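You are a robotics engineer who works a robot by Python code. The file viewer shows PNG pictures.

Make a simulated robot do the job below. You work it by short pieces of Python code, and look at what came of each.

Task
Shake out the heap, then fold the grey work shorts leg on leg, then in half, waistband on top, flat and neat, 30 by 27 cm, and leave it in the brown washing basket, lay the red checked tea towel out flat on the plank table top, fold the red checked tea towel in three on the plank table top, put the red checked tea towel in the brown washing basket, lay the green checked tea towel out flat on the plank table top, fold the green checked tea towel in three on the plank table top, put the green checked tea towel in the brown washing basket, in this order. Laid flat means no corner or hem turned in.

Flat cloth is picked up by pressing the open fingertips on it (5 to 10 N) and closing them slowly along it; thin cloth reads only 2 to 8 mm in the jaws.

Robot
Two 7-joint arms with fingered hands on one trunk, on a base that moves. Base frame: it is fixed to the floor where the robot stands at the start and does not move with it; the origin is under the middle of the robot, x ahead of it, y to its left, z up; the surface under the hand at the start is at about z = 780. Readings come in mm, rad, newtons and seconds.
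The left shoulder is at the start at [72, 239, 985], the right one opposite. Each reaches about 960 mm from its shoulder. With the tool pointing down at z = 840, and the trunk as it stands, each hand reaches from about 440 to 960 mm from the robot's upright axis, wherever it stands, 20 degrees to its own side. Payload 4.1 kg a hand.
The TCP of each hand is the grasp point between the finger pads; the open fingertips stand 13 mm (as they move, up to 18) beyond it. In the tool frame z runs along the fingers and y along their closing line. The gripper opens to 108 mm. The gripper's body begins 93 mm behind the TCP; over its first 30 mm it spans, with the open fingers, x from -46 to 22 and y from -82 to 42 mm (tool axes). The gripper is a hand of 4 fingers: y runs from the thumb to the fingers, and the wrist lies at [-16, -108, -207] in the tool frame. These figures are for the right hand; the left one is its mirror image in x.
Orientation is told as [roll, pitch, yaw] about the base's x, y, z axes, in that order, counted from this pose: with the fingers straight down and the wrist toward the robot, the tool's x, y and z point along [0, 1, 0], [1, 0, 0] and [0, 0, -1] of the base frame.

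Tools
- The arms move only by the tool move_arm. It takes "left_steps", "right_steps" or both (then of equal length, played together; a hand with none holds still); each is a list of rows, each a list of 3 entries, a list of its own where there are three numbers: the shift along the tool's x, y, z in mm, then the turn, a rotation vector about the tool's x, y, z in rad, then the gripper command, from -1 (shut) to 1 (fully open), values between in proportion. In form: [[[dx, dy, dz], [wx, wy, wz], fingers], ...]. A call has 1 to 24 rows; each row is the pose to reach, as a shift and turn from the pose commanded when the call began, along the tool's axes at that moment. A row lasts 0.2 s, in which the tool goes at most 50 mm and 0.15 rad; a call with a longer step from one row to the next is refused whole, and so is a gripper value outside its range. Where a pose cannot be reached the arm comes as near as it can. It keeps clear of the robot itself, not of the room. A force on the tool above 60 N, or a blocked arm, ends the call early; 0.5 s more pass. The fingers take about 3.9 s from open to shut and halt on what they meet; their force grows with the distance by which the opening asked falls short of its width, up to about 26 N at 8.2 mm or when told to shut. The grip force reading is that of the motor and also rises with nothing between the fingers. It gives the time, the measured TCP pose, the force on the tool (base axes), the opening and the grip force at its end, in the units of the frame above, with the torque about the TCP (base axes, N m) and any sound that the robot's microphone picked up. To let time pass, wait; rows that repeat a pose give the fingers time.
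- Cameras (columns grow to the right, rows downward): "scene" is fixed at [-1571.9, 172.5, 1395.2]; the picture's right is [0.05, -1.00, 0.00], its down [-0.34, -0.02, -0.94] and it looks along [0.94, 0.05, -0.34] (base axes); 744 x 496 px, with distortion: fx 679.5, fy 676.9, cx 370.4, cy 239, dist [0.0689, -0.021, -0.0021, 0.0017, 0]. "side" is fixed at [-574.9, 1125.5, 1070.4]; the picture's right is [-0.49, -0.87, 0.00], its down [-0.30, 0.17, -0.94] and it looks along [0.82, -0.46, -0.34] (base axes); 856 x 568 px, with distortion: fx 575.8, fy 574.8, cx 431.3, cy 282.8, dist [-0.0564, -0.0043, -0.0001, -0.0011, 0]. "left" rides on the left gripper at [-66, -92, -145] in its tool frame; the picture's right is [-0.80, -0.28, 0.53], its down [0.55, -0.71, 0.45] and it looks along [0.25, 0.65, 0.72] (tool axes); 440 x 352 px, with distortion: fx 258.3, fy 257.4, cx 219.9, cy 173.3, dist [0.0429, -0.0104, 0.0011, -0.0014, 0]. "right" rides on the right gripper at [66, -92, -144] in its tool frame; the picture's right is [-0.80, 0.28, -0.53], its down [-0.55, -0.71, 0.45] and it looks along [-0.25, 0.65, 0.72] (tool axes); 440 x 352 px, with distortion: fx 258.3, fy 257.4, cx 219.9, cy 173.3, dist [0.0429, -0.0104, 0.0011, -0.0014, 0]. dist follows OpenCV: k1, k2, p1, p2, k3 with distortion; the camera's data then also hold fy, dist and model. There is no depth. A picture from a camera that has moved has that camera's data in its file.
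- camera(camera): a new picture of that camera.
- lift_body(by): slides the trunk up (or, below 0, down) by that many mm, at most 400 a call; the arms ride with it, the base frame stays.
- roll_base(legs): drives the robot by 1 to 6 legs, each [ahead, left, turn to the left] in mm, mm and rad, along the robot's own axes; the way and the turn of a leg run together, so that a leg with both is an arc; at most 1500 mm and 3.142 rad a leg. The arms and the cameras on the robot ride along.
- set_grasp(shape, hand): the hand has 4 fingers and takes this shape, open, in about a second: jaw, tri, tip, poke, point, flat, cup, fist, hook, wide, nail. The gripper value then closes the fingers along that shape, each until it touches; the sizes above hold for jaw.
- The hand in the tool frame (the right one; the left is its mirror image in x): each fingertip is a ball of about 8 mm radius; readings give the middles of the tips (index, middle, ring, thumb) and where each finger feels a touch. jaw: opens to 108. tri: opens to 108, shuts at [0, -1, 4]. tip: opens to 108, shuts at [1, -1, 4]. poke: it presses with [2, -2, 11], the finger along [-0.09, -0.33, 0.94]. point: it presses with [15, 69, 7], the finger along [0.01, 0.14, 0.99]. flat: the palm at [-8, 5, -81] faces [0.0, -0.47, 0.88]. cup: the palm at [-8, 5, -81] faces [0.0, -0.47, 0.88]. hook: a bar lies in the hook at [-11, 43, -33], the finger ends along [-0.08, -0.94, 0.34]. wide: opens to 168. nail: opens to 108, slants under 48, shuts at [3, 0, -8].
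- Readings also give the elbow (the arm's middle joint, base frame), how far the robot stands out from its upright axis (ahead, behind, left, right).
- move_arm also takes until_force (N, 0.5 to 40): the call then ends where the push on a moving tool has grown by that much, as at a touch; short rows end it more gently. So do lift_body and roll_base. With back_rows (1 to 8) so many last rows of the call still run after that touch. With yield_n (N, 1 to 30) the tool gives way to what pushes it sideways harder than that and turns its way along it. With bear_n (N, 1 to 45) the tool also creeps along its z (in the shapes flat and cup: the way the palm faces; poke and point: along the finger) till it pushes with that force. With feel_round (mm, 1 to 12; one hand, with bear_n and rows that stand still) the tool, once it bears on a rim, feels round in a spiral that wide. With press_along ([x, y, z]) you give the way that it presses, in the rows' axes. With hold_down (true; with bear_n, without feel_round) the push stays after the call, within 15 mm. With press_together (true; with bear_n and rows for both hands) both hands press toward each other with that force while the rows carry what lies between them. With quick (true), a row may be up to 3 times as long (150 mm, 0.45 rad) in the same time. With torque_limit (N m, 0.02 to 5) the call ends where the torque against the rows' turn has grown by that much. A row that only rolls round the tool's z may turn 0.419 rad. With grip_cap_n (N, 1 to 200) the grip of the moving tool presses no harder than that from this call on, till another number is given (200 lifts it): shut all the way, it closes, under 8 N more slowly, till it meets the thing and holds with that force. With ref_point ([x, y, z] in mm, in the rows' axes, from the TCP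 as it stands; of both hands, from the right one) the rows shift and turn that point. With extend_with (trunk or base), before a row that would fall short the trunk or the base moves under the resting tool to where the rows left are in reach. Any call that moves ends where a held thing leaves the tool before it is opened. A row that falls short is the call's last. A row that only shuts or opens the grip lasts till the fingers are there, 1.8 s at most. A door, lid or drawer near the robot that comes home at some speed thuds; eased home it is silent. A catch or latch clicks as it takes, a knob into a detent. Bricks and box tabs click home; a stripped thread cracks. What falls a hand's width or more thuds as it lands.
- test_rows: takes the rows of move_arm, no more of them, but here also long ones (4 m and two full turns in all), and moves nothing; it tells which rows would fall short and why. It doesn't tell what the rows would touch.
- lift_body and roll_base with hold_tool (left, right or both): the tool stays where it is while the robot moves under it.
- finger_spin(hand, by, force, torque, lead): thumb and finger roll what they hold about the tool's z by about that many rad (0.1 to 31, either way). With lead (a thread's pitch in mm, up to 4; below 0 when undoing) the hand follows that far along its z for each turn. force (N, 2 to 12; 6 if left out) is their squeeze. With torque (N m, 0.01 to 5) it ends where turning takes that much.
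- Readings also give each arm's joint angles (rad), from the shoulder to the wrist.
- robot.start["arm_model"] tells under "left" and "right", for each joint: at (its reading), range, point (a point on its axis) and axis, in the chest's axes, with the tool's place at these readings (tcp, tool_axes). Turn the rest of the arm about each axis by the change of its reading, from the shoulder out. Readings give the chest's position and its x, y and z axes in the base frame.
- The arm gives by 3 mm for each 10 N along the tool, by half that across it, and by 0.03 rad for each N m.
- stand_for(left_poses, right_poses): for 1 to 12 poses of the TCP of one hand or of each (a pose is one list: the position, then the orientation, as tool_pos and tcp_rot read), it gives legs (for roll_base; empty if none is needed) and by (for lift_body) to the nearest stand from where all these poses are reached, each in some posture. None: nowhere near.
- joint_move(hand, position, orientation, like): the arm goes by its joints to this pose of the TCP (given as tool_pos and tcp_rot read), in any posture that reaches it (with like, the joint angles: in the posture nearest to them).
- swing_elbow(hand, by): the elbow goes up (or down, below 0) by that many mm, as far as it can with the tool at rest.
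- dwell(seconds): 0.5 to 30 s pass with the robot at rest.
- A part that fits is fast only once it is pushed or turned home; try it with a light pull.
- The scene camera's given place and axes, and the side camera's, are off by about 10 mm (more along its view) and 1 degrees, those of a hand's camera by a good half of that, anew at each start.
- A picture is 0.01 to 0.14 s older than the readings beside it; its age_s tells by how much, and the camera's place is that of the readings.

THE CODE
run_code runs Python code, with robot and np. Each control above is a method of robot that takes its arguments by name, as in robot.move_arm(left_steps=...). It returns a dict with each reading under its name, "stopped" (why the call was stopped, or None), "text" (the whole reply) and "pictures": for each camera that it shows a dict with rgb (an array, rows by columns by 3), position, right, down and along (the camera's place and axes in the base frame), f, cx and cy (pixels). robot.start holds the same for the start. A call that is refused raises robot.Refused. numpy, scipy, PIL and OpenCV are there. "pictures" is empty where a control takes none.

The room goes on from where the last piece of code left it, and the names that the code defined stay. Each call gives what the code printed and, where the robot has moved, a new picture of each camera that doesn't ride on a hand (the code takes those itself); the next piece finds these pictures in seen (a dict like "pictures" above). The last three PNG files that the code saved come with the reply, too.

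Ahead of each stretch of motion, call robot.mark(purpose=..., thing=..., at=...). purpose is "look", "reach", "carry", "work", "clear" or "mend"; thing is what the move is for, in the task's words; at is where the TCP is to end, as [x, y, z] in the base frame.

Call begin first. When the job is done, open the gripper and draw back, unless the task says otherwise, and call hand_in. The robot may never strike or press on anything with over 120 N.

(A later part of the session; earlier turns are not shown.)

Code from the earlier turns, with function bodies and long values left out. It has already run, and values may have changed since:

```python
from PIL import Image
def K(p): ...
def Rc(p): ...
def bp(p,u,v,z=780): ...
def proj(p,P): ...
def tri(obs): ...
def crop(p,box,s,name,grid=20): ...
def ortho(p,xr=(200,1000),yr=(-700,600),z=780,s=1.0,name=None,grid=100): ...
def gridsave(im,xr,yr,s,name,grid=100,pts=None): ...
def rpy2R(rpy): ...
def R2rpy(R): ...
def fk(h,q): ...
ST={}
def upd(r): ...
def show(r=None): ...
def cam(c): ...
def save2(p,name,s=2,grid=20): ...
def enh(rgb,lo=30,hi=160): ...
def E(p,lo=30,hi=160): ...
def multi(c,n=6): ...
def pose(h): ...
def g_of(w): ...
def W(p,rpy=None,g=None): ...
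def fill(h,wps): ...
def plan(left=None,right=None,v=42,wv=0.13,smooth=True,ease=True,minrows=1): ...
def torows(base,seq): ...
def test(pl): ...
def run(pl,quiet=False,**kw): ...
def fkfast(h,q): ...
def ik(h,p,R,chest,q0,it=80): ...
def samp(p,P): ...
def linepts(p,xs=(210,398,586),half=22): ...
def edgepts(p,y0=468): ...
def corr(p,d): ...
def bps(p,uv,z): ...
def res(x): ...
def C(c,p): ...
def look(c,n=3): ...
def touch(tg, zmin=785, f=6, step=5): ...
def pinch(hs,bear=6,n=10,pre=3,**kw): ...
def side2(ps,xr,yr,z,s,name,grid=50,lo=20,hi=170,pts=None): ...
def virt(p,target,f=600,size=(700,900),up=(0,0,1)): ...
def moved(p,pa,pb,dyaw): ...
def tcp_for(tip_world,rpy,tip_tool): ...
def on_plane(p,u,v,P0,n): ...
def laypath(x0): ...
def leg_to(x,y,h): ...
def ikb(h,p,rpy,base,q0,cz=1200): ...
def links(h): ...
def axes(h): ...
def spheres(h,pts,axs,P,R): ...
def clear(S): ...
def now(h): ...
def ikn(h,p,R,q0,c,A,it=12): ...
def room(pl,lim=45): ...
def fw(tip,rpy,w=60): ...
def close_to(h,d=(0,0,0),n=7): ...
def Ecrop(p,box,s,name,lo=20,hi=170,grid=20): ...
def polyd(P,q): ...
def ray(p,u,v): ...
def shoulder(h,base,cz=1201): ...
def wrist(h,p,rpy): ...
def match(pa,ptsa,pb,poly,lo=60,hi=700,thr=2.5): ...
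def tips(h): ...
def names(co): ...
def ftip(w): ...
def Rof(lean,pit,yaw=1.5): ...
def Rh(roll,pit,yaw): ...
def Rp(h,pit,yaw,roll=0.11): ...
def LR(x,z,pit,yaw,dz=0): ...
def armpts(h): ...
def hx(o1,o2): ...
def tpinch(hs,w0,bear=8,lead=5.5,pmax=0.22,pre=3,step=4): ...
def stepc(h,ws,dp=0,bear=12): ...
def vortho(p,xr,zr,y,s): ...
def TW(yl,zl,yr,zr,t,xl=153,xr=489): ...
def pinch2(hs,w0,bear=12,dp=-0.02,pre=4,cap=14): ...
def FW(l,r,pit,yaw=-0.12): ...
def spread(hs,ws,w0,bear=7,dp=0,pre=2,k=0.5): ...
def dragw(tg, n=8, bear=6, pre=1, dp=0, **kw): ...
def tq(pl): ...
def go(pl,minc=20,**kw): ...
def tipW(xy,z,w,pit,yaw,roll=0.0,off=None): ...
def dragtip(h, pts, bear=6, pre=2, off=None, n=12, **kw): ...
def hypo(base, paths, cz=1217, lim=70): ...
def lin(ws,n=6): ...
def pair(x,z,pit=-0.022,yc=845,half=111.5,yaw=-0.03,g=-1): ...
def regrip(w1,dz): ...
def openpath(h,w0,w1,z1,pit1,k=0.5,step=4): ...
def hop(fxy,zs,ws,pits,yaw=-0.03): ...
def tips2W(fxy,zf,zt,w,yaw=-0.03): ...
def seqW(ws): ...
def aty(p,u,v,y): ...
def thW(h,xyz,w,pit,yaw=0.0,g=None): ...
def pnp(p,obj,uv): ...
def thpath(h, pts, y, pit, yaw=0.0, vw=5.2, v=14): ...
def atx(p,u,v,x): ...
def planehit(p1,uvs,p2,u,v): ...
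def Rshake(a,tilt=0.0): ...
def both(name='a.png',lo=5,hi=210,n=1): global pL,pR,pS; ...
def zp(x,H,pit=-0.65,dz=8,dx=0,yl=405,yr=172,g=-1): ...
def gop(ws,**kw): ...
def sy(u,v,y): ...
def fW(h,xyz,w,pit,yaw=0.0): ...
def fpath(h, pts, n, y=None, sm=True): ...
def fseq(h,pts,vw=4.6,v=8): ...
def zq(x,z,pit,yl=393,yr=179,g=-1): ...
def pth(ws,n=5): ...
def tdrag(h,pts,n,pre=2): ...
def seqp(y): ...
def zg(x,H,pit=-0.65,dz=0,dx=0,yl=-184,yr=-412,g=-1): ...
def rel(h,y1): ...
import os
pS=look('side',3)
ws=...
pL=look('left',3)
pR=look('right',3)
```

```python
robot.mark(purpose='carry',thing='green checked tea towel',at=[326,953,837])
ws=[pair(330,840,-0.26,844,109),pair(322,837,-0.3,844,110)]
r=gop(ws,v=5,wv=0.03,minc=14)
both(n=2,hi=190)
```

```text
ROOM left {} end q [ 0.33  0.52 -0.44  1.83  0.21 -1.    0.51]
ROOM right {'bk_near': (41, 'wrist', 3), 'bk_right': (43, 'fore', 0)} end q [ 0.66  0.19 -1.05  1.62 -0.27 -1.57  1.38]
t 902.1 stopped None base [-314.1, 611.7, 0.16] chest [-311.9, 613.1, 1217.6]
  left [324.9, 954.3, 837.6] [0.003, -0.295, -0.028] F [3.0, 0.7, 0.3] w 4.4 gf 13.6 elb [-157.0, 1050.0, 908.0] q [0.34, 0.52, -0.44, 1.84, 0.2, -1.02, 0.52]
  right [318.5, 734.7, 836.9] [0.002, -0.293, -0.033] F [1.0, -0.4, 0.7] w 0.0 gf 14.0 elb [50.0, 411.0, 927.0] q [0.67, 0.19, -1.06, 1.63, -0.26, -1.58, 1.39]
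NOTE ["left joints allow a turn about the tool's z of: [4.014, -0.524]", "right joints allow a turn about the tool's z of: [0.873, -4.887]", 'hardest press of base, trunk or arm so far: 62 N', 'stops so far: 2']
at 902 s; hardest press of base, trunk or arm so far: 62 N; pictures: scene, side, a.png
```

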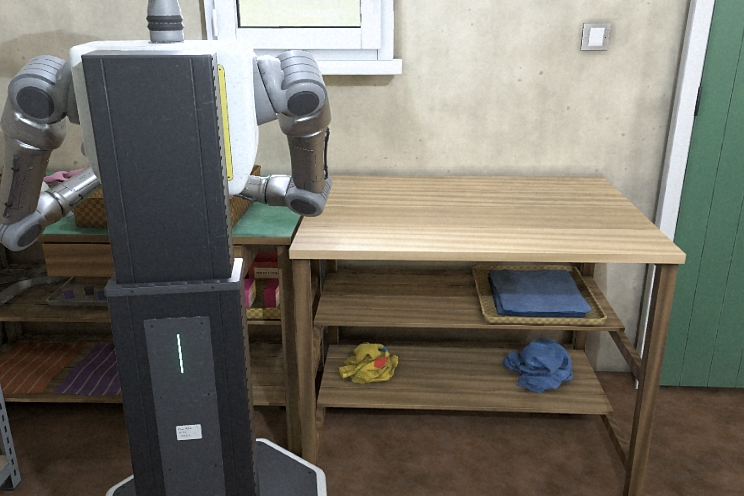

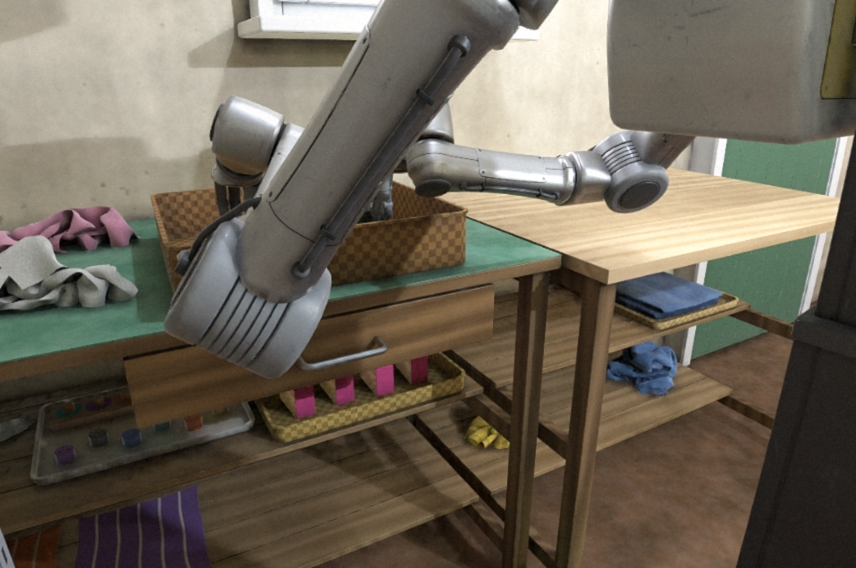

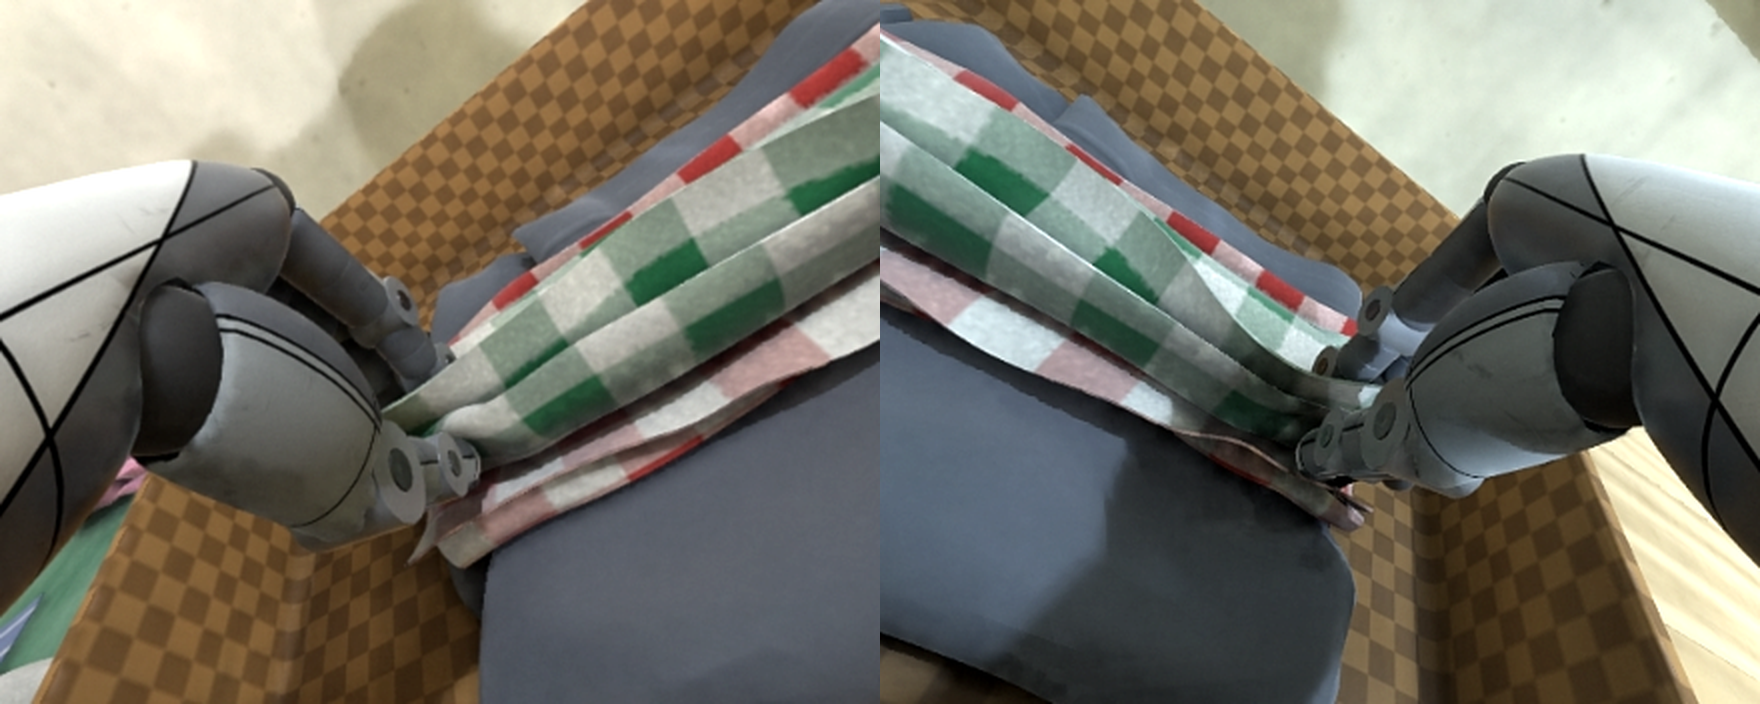

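```python
Ecrop(pL,(220,30,440,240),5,'a.png',5,190);Ecrop(pR,(0,20,220,230),5,'b.png',5,190)
print(tips('left'),tips('right'))
```

```text
[[334.43953562 946.14356632 835.73456446]
 [337.19984561 963.97199548 836.89551341]
 [330.35925287 982.06301773 837.33278324]
 [318.86037067 953.67484607 833.67800304]] [[325.86180068 745.1755867  832.35291587]
 [326.70614845 725.73678361 832.96936651]
 [318.51905763 707.48620905 836.2841926 ]
 [311.78178339 735.83187536 829.85128212]]
at 902 s; hardest press of base, trunk or arm so far: 62 N; pictures: a.png, b.png
```

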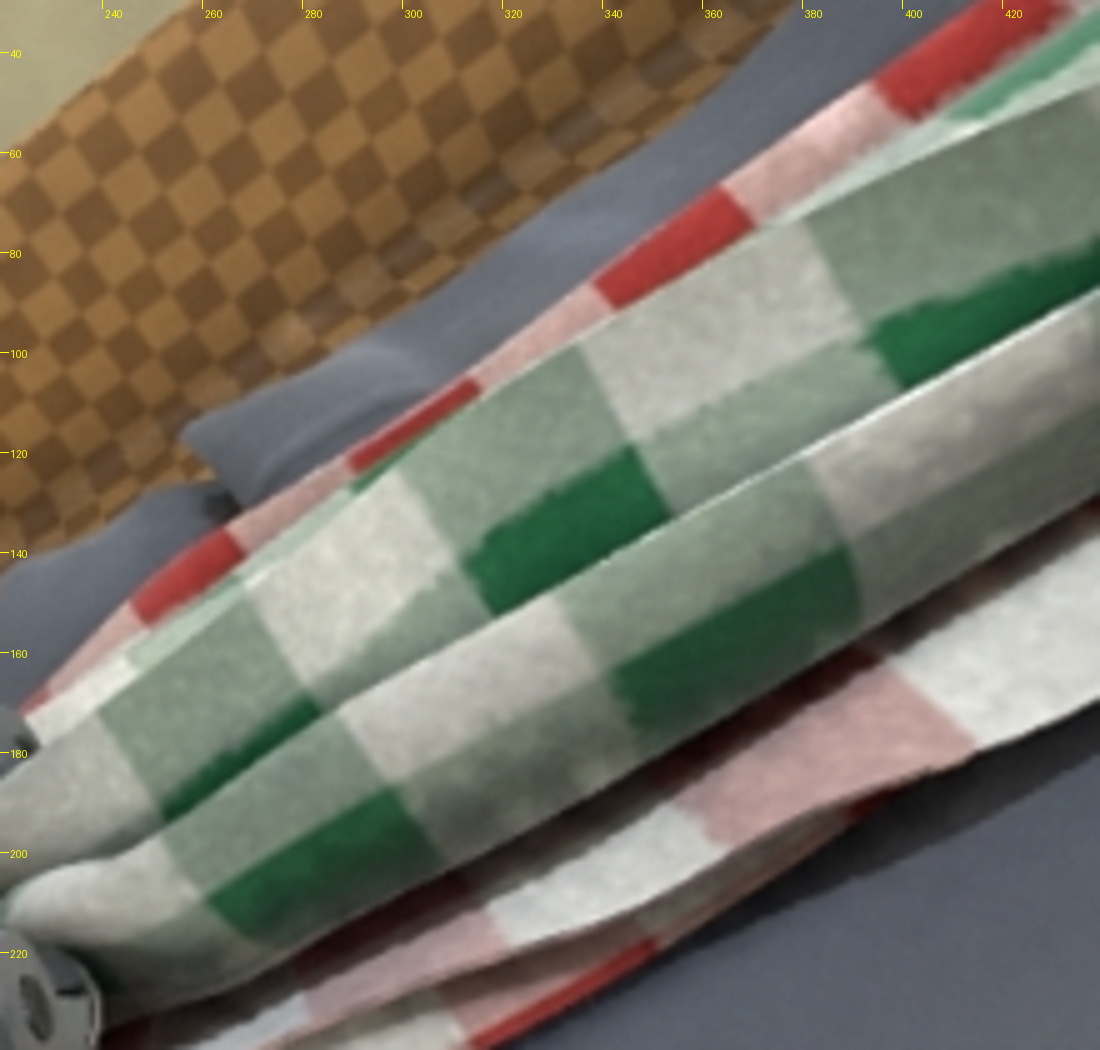

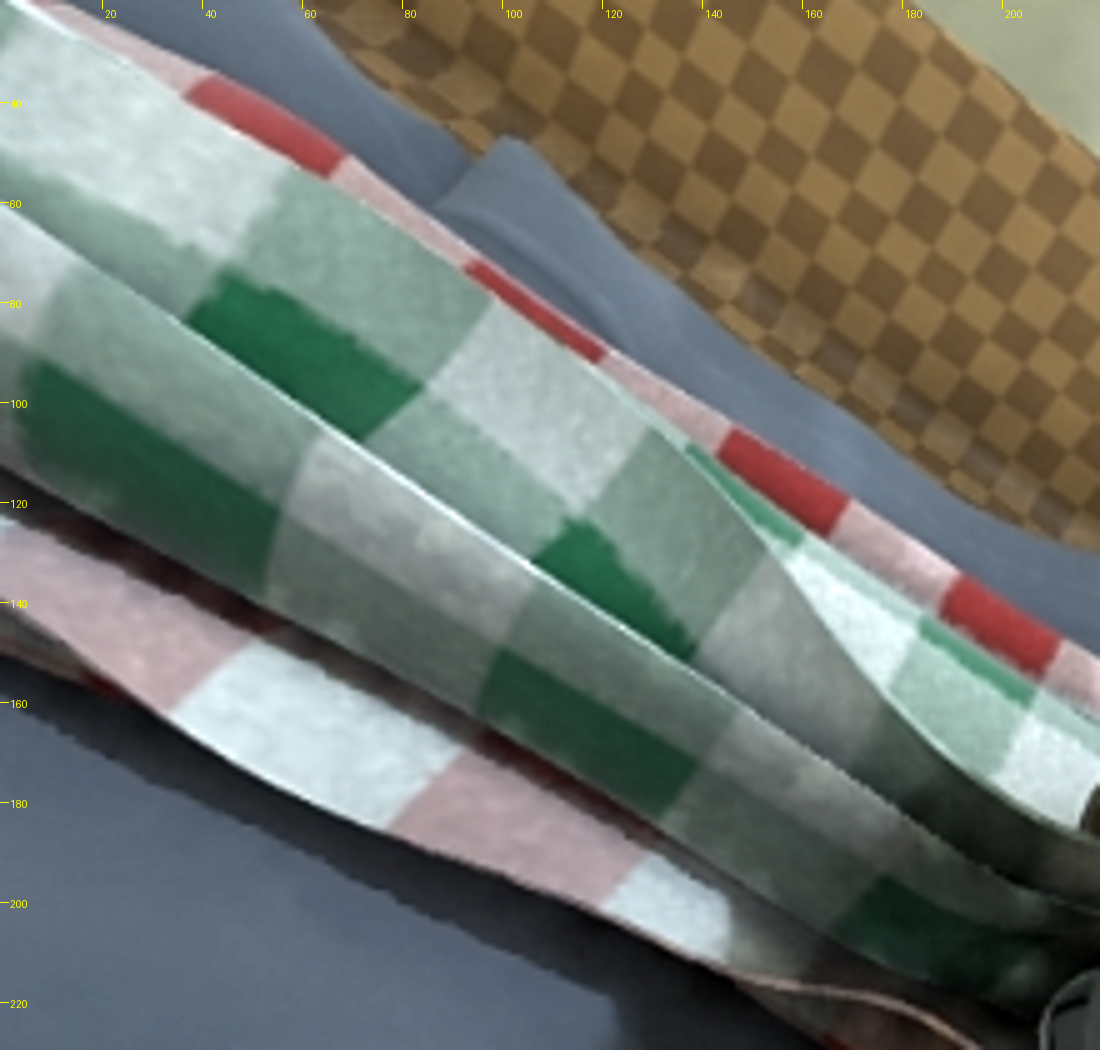

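```python
for nm,a,b in [('hem56',(336,98.5),(98.5,79)),('hem67',(380,73.5),(130,105)),('g56',(346,118.5),(84.5,96.5)),('g67',(392,96),(114,122.5)),('roll',(381,121),(63,104)),('rollg',(389,139),(56.5,122))]:
    X,e=tri([(pL,*a),(pR,*b)]);print(nm,X.round(0),np.round(e,1))
for x,z,pit in [(312,836,-0.4),(312,836,-0.46),(290,834,-0.3),(285,834,-0.2)]:
    w=pair(x,z,pit,844,110);pl=plan(left=[w[0]],right=[w[1]],v=5,wv=0.03);print(x,z,pit);room(pl,lim=40)
```

```text
hem56 [348. 851. 852.] [0.2 0.2]
hem67 [341. 827. 853.] [0. 0.]
g56 [342. 852. 839.] [0. 0.]
g67 [333. 829. 841.] [0.3 0.3]
roll [307. 849. 851.] [0. 0.]
rollg [307. 849. 839.] [0.1 0.1]
312 836 -0.4
ROOM left {'bk_near': (28, 'palm', 4)} end q [ 0.25  0.5  -0.42  1.86  0.12 -0.89  0.52]
ROOM right {'bk_near': (26, 'palm', 4)} end q [ 0.64  0.2  -1.12  1.63 -0.38 -1.56  1.45]
312 836 -0.46
ROOM left {'bk_near': (21, 'palm', 6)} end q [ 0.22  0.48 -0.41  1.85  0.07 -0.81  0.52]
ROOM right {'bk_near': (19, 'palm', 6)} end q [ 0.64  0.21 -1.15  1.62 -0.45 -1.55  1.48]
290 834 -0.3
ROOM left {'bk_near': (30, 'palm', 7)} end q [ 0.26  0.53 -0.44  1.92  0.19 -1.02  0.52]
ROOM right {'bk_near': (25, 'palm', 7)} end q [ 0.63  0.18 -1.09  1.69 -0.3  -1.63  1.4 ]
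285 834 -0.2
ROOM left {'bk_near': (37, 'palm', 8)} end q [ 0.31  0.56 -0.45  1.93  0.27 -1.14  0.52]
ROOM right {'bk_near': (32, 'palm', 8)} end q [ 0.63  0.17 -1.04  1.71 -0.2  -1.67  1.35]
at 902 s; hardest press of base, trunk or arm so far: 62 N; pictures: none, as the robot has not moved
```

```python
robot.mark(purpose='clear',thing='green checked tea towel',at=[283,954,940])
r=run({h:[(pose(h)[0],pose(h)[1],g_of(14))] for h in ('left','right')},quiet=True);print(ST['left_grip_width'],ST['right_grip_width'],tips('left')[:2],tips('right')[:2])
def fpair(x,z,w,pit,half=110):
    R_=Rh(0,pit,0);o=R_@np.array([0,w/2+7.7,4.]);return pair(x-o[0],z-o[2],pit,844,half,g=g_of(w))
seq=[fpair(*a) for a in [(334,837,18,-0.3),(329,836,22,-0.29),(323,835,26,-0.28),(317,835,29,-0.27),(311,836,32,-0.26),(306,838,34,-0.25)]]
r=go({'left':[s[0] for s in seq],'right':[s[1] for s in seq]},minc=15)
both(n=2,hi=190)
```

```text
NOTE ["left joints allow a turn about the tool's z of: [4.014, -0.524]", "right joints allow a turn about the tool's z of: [0.873, -4.887]", 'hardest press of base, trunk or arm so far: 62 N', 'stops so far: 2']
12.7 16.2 [[340.5425037  946.07443924 836.93133259]
 [340.44419274 964.07906795 838.58169014]] [[332.46265622 743.04844368 838.64290543]
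 [332.09393603 724.55217593 837.8415785 ]]
ROOM left {'bk_near': (31, 'palm', 5)} end q [ 0.27  0.55 -0.44  1.95  0.23 -1.09  0.52]
ROOM right {'bk_near': (26, 'palm', 5)} end q [ 0.62  0.18 -1.07  1.72 -0.26 -1.66  1.37]
t 905.3 stopped None base [-314.1, 611.7, 0.16] chest [-312.4, 613.1, 1217.6]
  left [284.6, 953.8, 835.3] [-0.003, -0.258, -0.025] F [4.4, -1.1, 1.5] w 33.1 gf 0.0 elb [-186.0, 1058.0, 904.0] q [0.26, 0.55, -0.44, 1.96, 0.21, -1.09, 0.53]
  right [277.9, 733.3, 835.8] [-0.004, -0.255, -0.031] F [0.2, -0.1, -0.1] w 33.0 gf 0.1 elb [35.0, 409.0, 916.0] q [0.62, 0.18, -1.08, 1.73, -0.27, -1.67, 1.38]
NOTE ["left joints allow a turn about the tool's z of: [4.887, -0.524]", "right joints allow a turn about the tool's z of: [0.873, -5.061]", 'hardest press of base, trunk or arm so far: 62 N', 'stops so far: 2']
at 905 s; hardest press of base, trunk or arm so far: 62 N; pictures: scene, side, a.png
```

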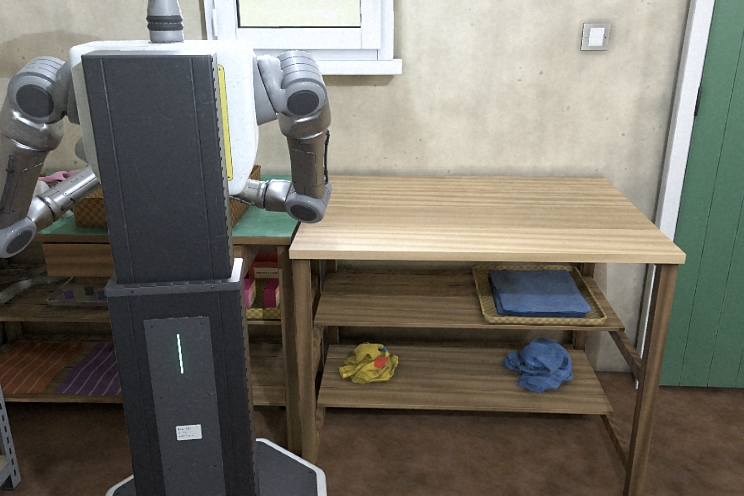

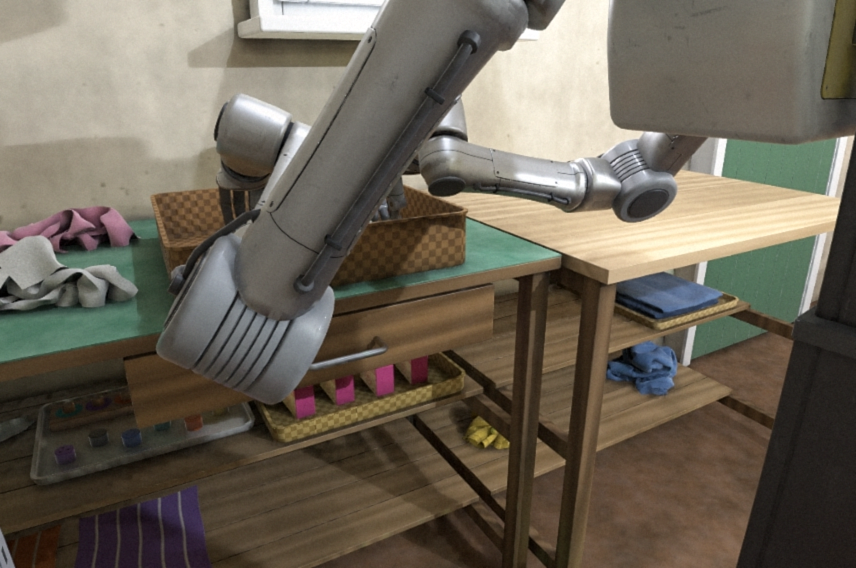

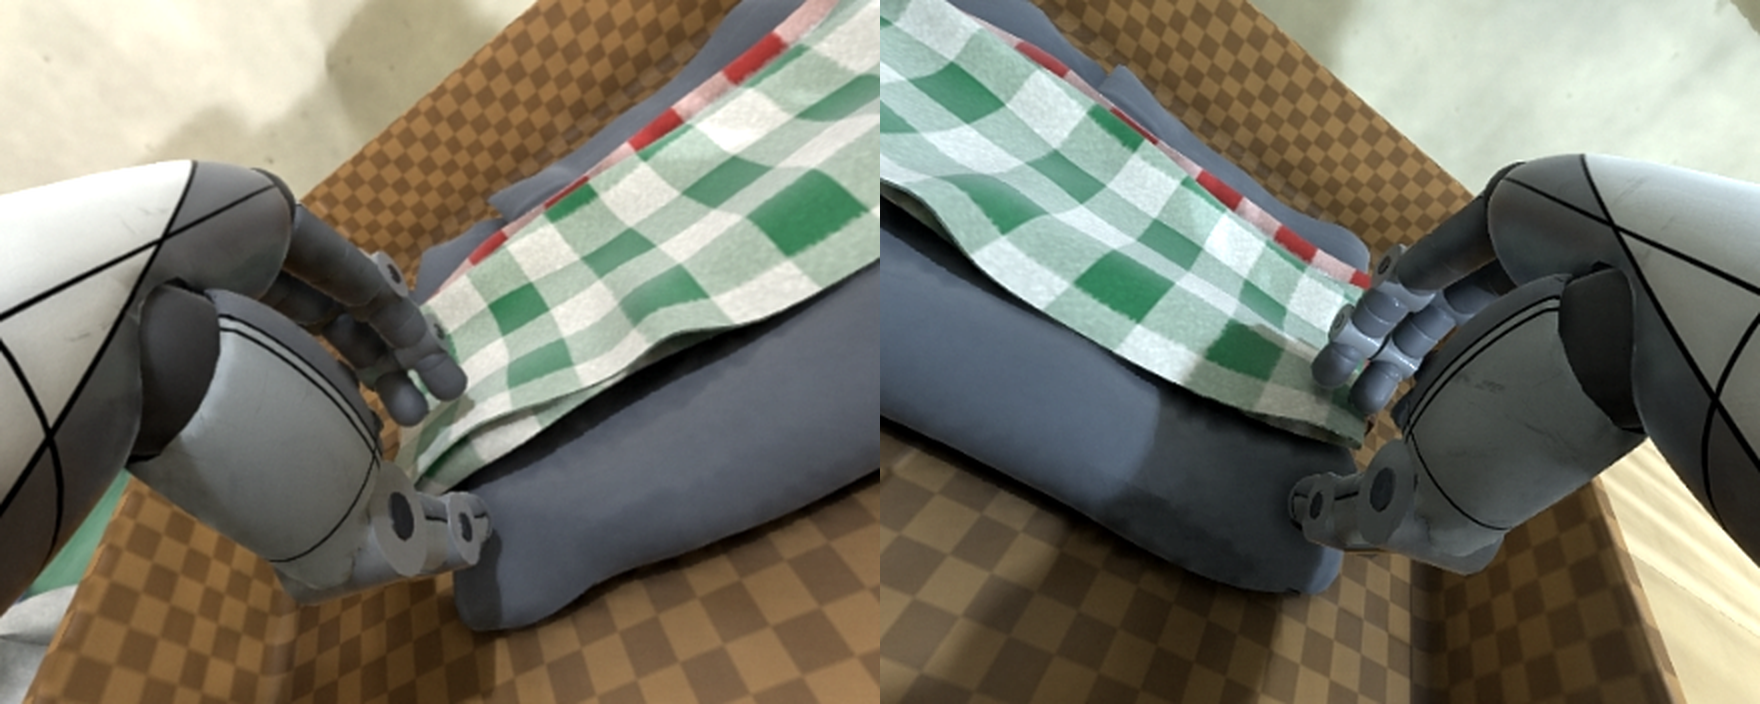

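```python
robot.mark(purpose='clear',thing='green checked tea towel',at=[283,954,990])
ws=[pair(281,865,-0.22,844,110,g=g_of(42)),pair(281,930,-0.12,844,110,g=g_of(64)),pair(281,990,-0.05,844,110,g=g_of(84))]
r=gop(ws,v=17,minc=15)
both(n=3,hi=200)
xr=(200,540);yr=(660,1030);ims=[]
for p in (pL,pR):
    gridsave(ortho(E(p,5,200),xr,yr,z=822,s=2.3),xr,yr,2.3,'/tmp/t.png',20,None);ims.append(np.array(Image.open('/tmp/t.png')))
os.remove('/tmp/t.png');Image.fromarray(np.hstack(ims)).save('b.png')
```

```text
ROOM left {'bk_near': (37, 'palm', 0)} end q [ 0.6   0.66 -0.35  2.08  0.6  -1.64  0.59]
ROOM right {'bk_near': (33, 'palm', 0)} end q [ 0.85  0.09 -0.78  1.87  0.04 -2.01  1.16]
t 908.4 stopped None base [-314.1, 611.7, 0.16] chest [-311.4, 613.3, 1217.4]
  left [285.4, 953.6, 989.8] [0.0, -0.049, -0.031] F [1.0, -0.2, -1.0] w 85.5 gf 0.1 elb [-80.0, 1097.0, 990.0] q [0.6, 0.66, -0.36, 2.09, 0.6, -1.64, 0.6]
  right [278.2, 733.6, 990.1] [0.002, -0.051, -0.026] F [0.6, 0.2, -0.7] w 86.7 gf 0.1 elb [141.0, 417.0, 1036.0] q [1.0, 0.29, -0.98, 1.96, 0.35, -2.02, 1.48]
NOTE ["left joints allow a turn about the tool's z of: [3.84, -0.524]", "right joints allow a turn about the tool's z of: [0.0, -4.538]", 'hardest press of base, trunk or arm so far: 62 N', 'stops so far: 2']
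at 908 s; hardest press of base, trunk or arm so far: 62 N; pictures: scene, side, a.png, b.png
```

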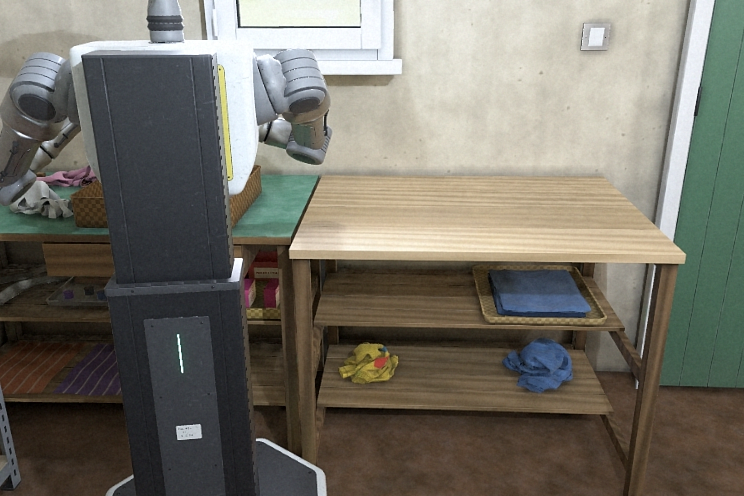

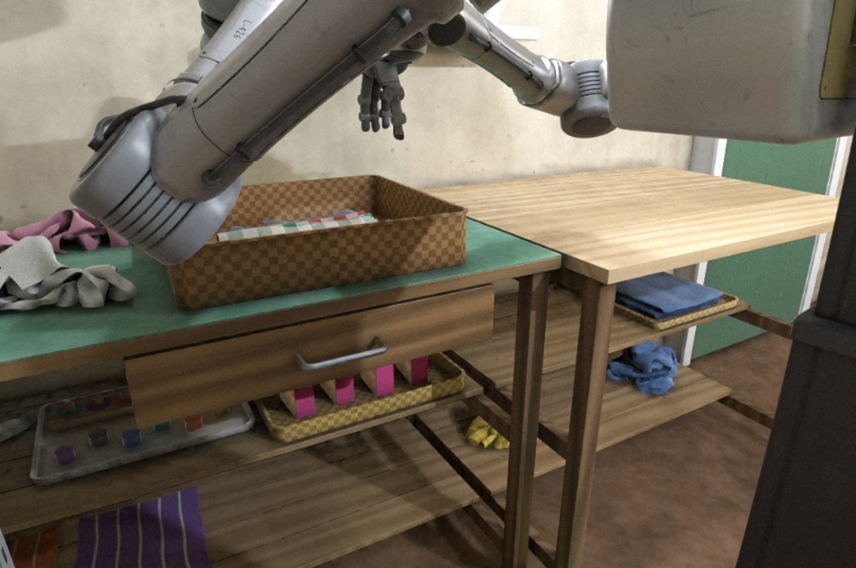

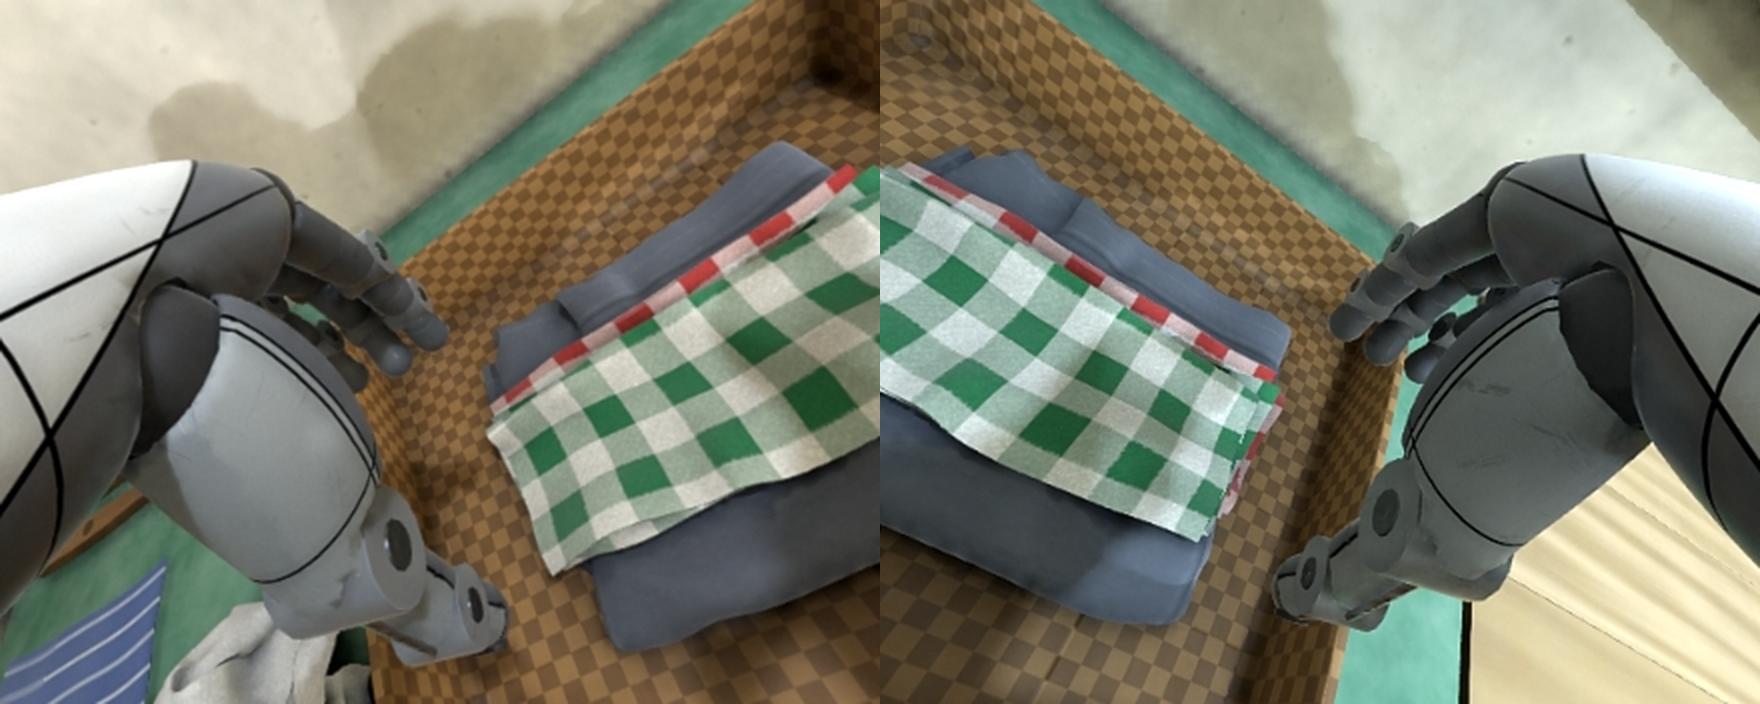

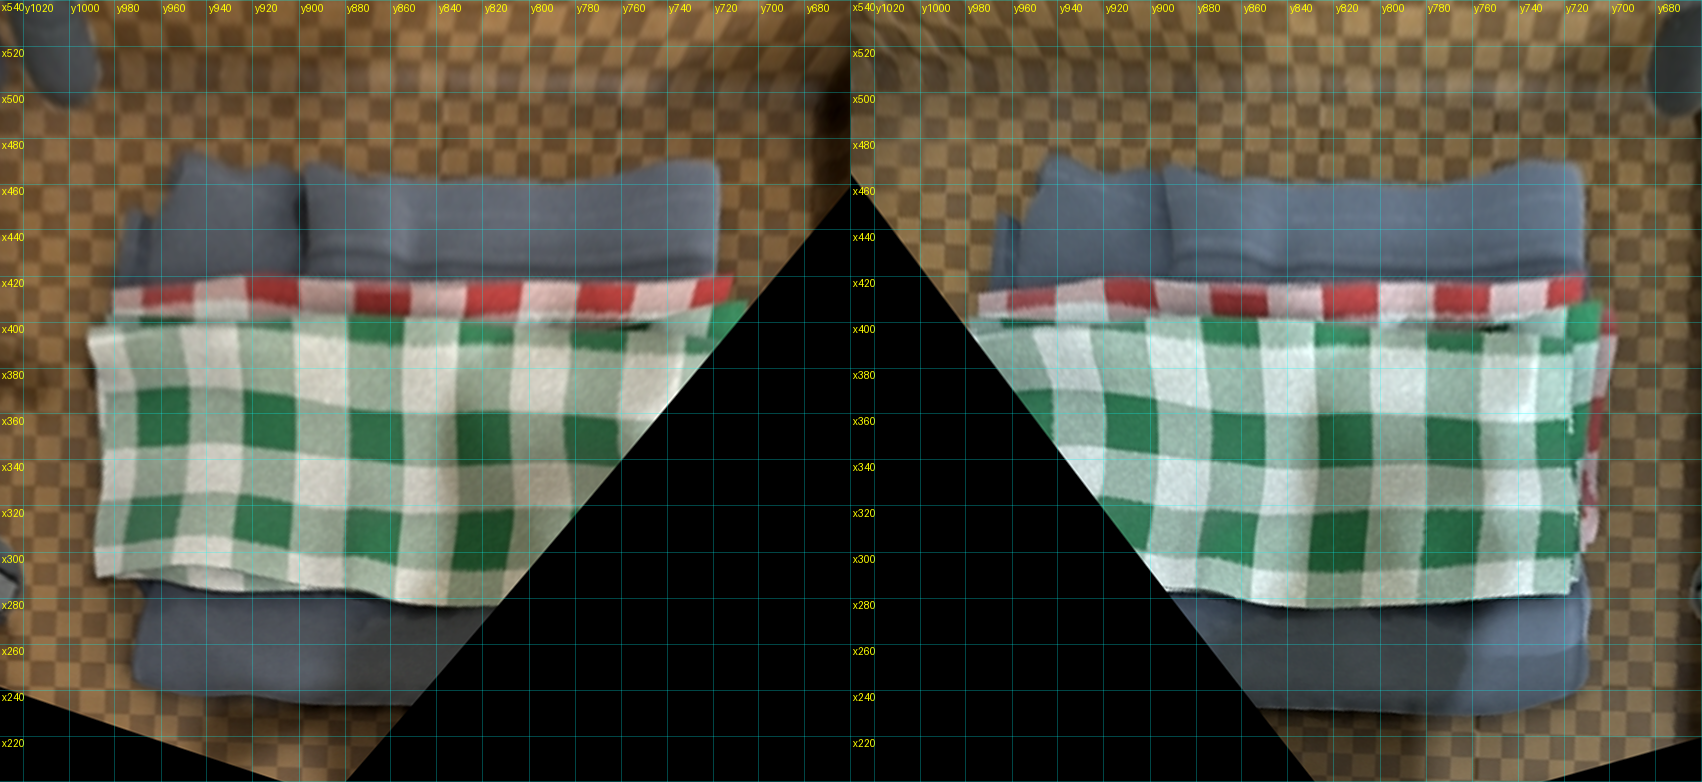

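```python
robot.mark(purpose='clear',thing='green checked tea towel',at=[60,918,1005])
r=gop([pair(281,1005,-0.12,844,110,g=1.0)],minrows=4,quiet=True)
upd(robot.roll_base(legs=[[-230,0,0]]));upd(robot.dwell(seconds=2));show()
both(n=2,hi=210);Ecrop(pS,(130,130,490,320),4,'b.png',5,200);pC=look('scene',3)
```

```text
ROOM left {} end q [ 0.58  0.67 -0.34  2.13  0.57 -1.6   0.6 ]
ROOM right {} end q [ 1.05  0.32 -1.04  1.98  0.35 -2.01  1.53]
NOTE ["left joints allow a turn about the tool's z of: [3.84, -0.524]", "right joints allow a turn about the tool's z of: [0.0, -4.712]", 'hardest press of base, trunk or arm so far: 62 N', 'stops so far: 2']
t 913.8 stopped None base [-544.4, 578.8, 0.162] chest [-538.6, 576.6, 1218.0]
  left [57.9, 914.7, 1005.0] [0.003, -0.115, -0.035] F [1.0, 0.4, 2.4] w 104.7 gf 0.1 elb [-311.0, 1062.0, 988.0] q [0.59, 0.67, -0.34, 2.14, 0.57, -1.62, 0.6]
  right [50.9, 694.8, 1004.8] [0.004, -0.119, -0.035] F [-0.5, -2.1, 0.9] w 103.9 gf 0.1 elb [-75.0, 372.0, 1057.0] q [1.05, 0.33, -1.04, 2.0, 0.36, -2.02, 1.55]
at 914 s; hardest press of base, trunk or arm so far: 62 N; pictures: scene, side, a.png, b.png
```

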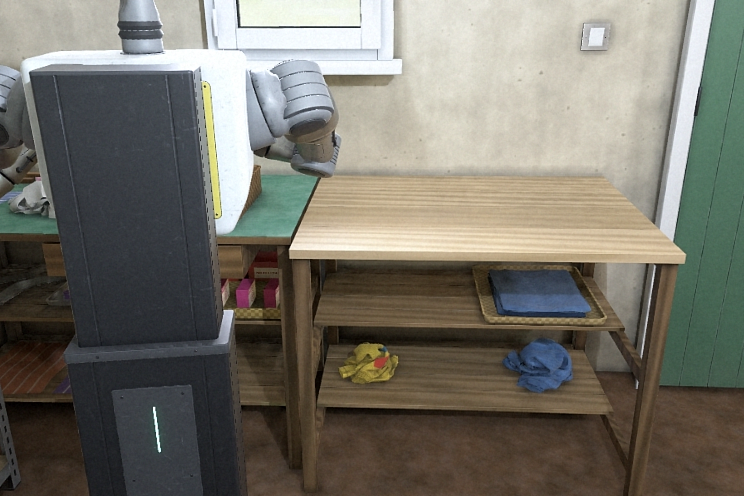

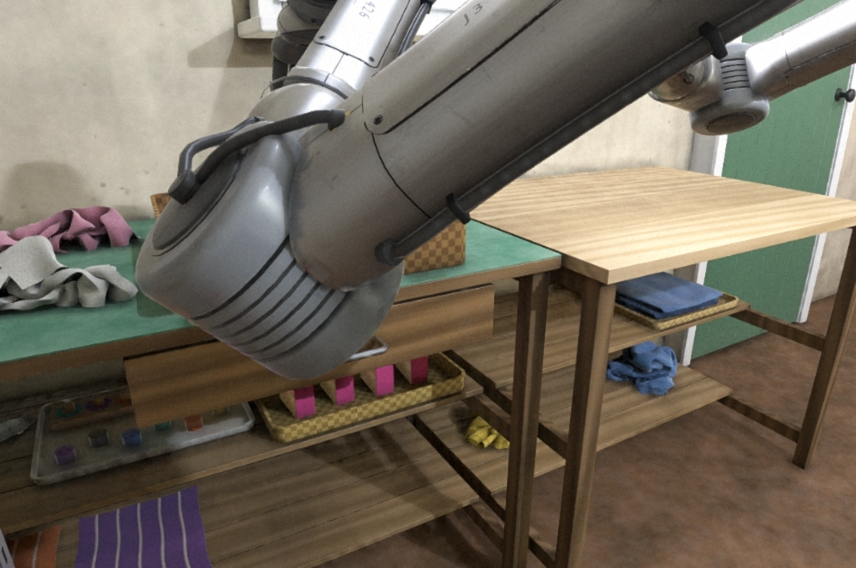

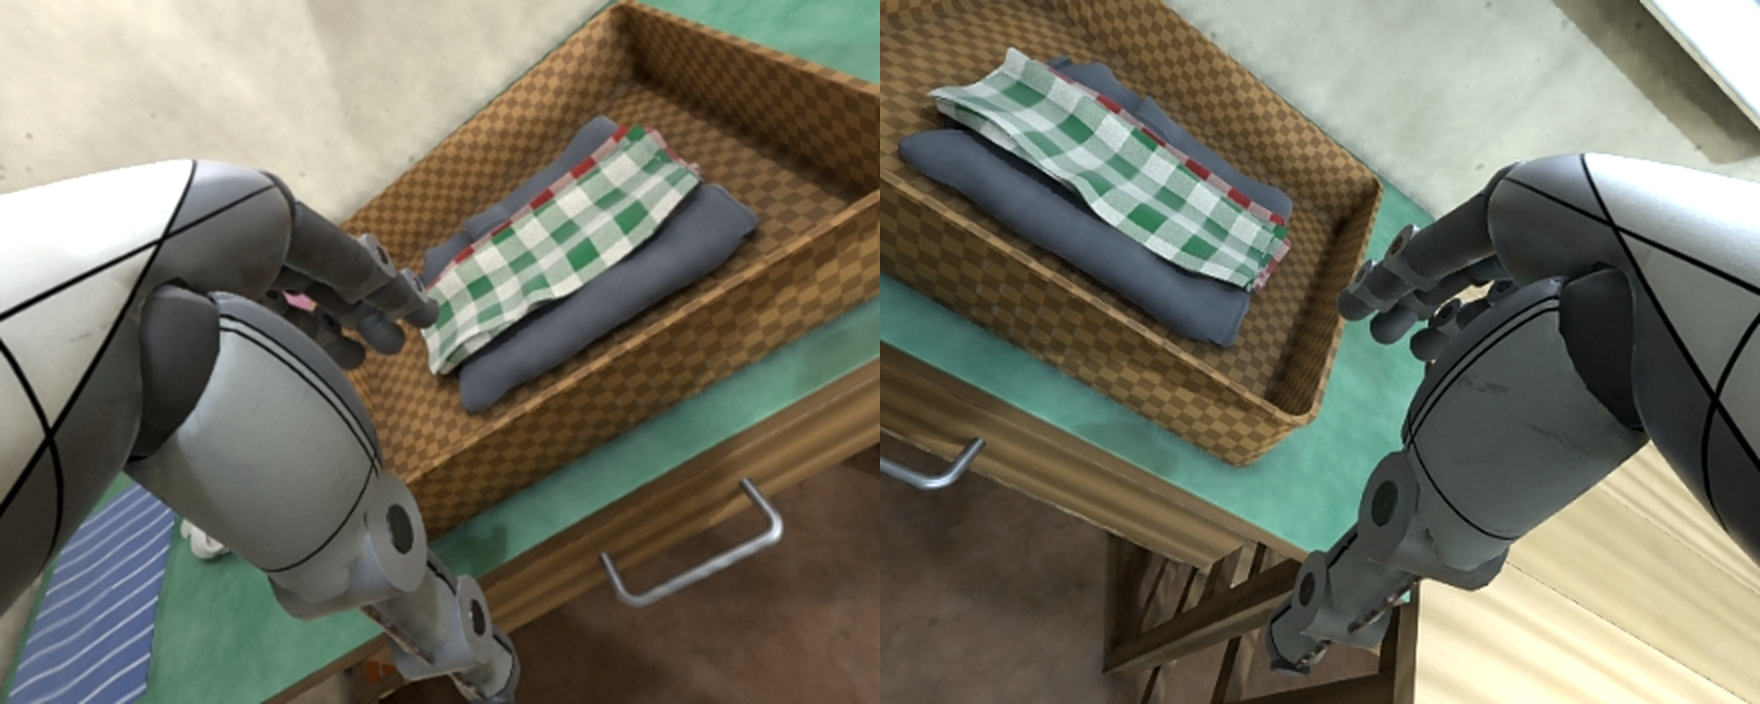

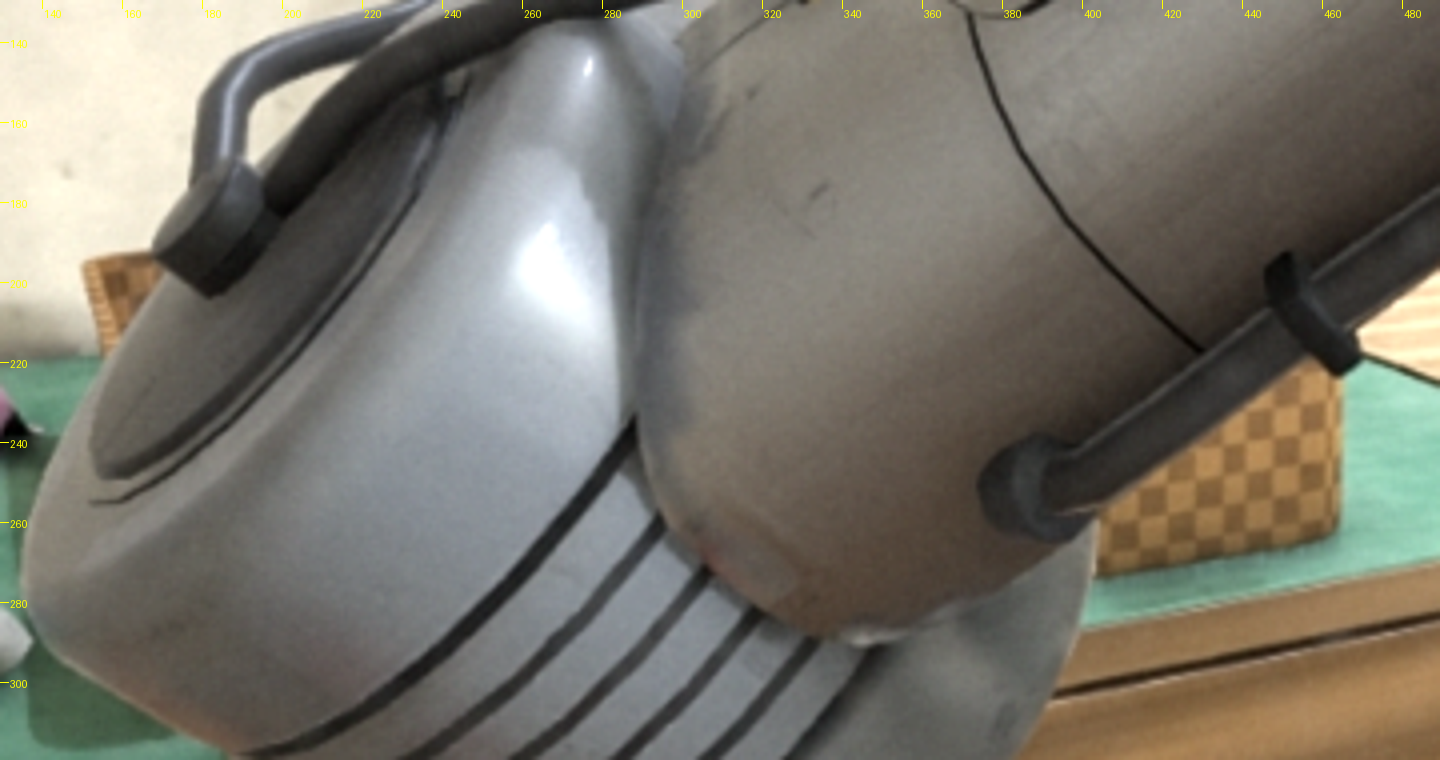

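Request:
hand_in()

```text
Handed in.
```

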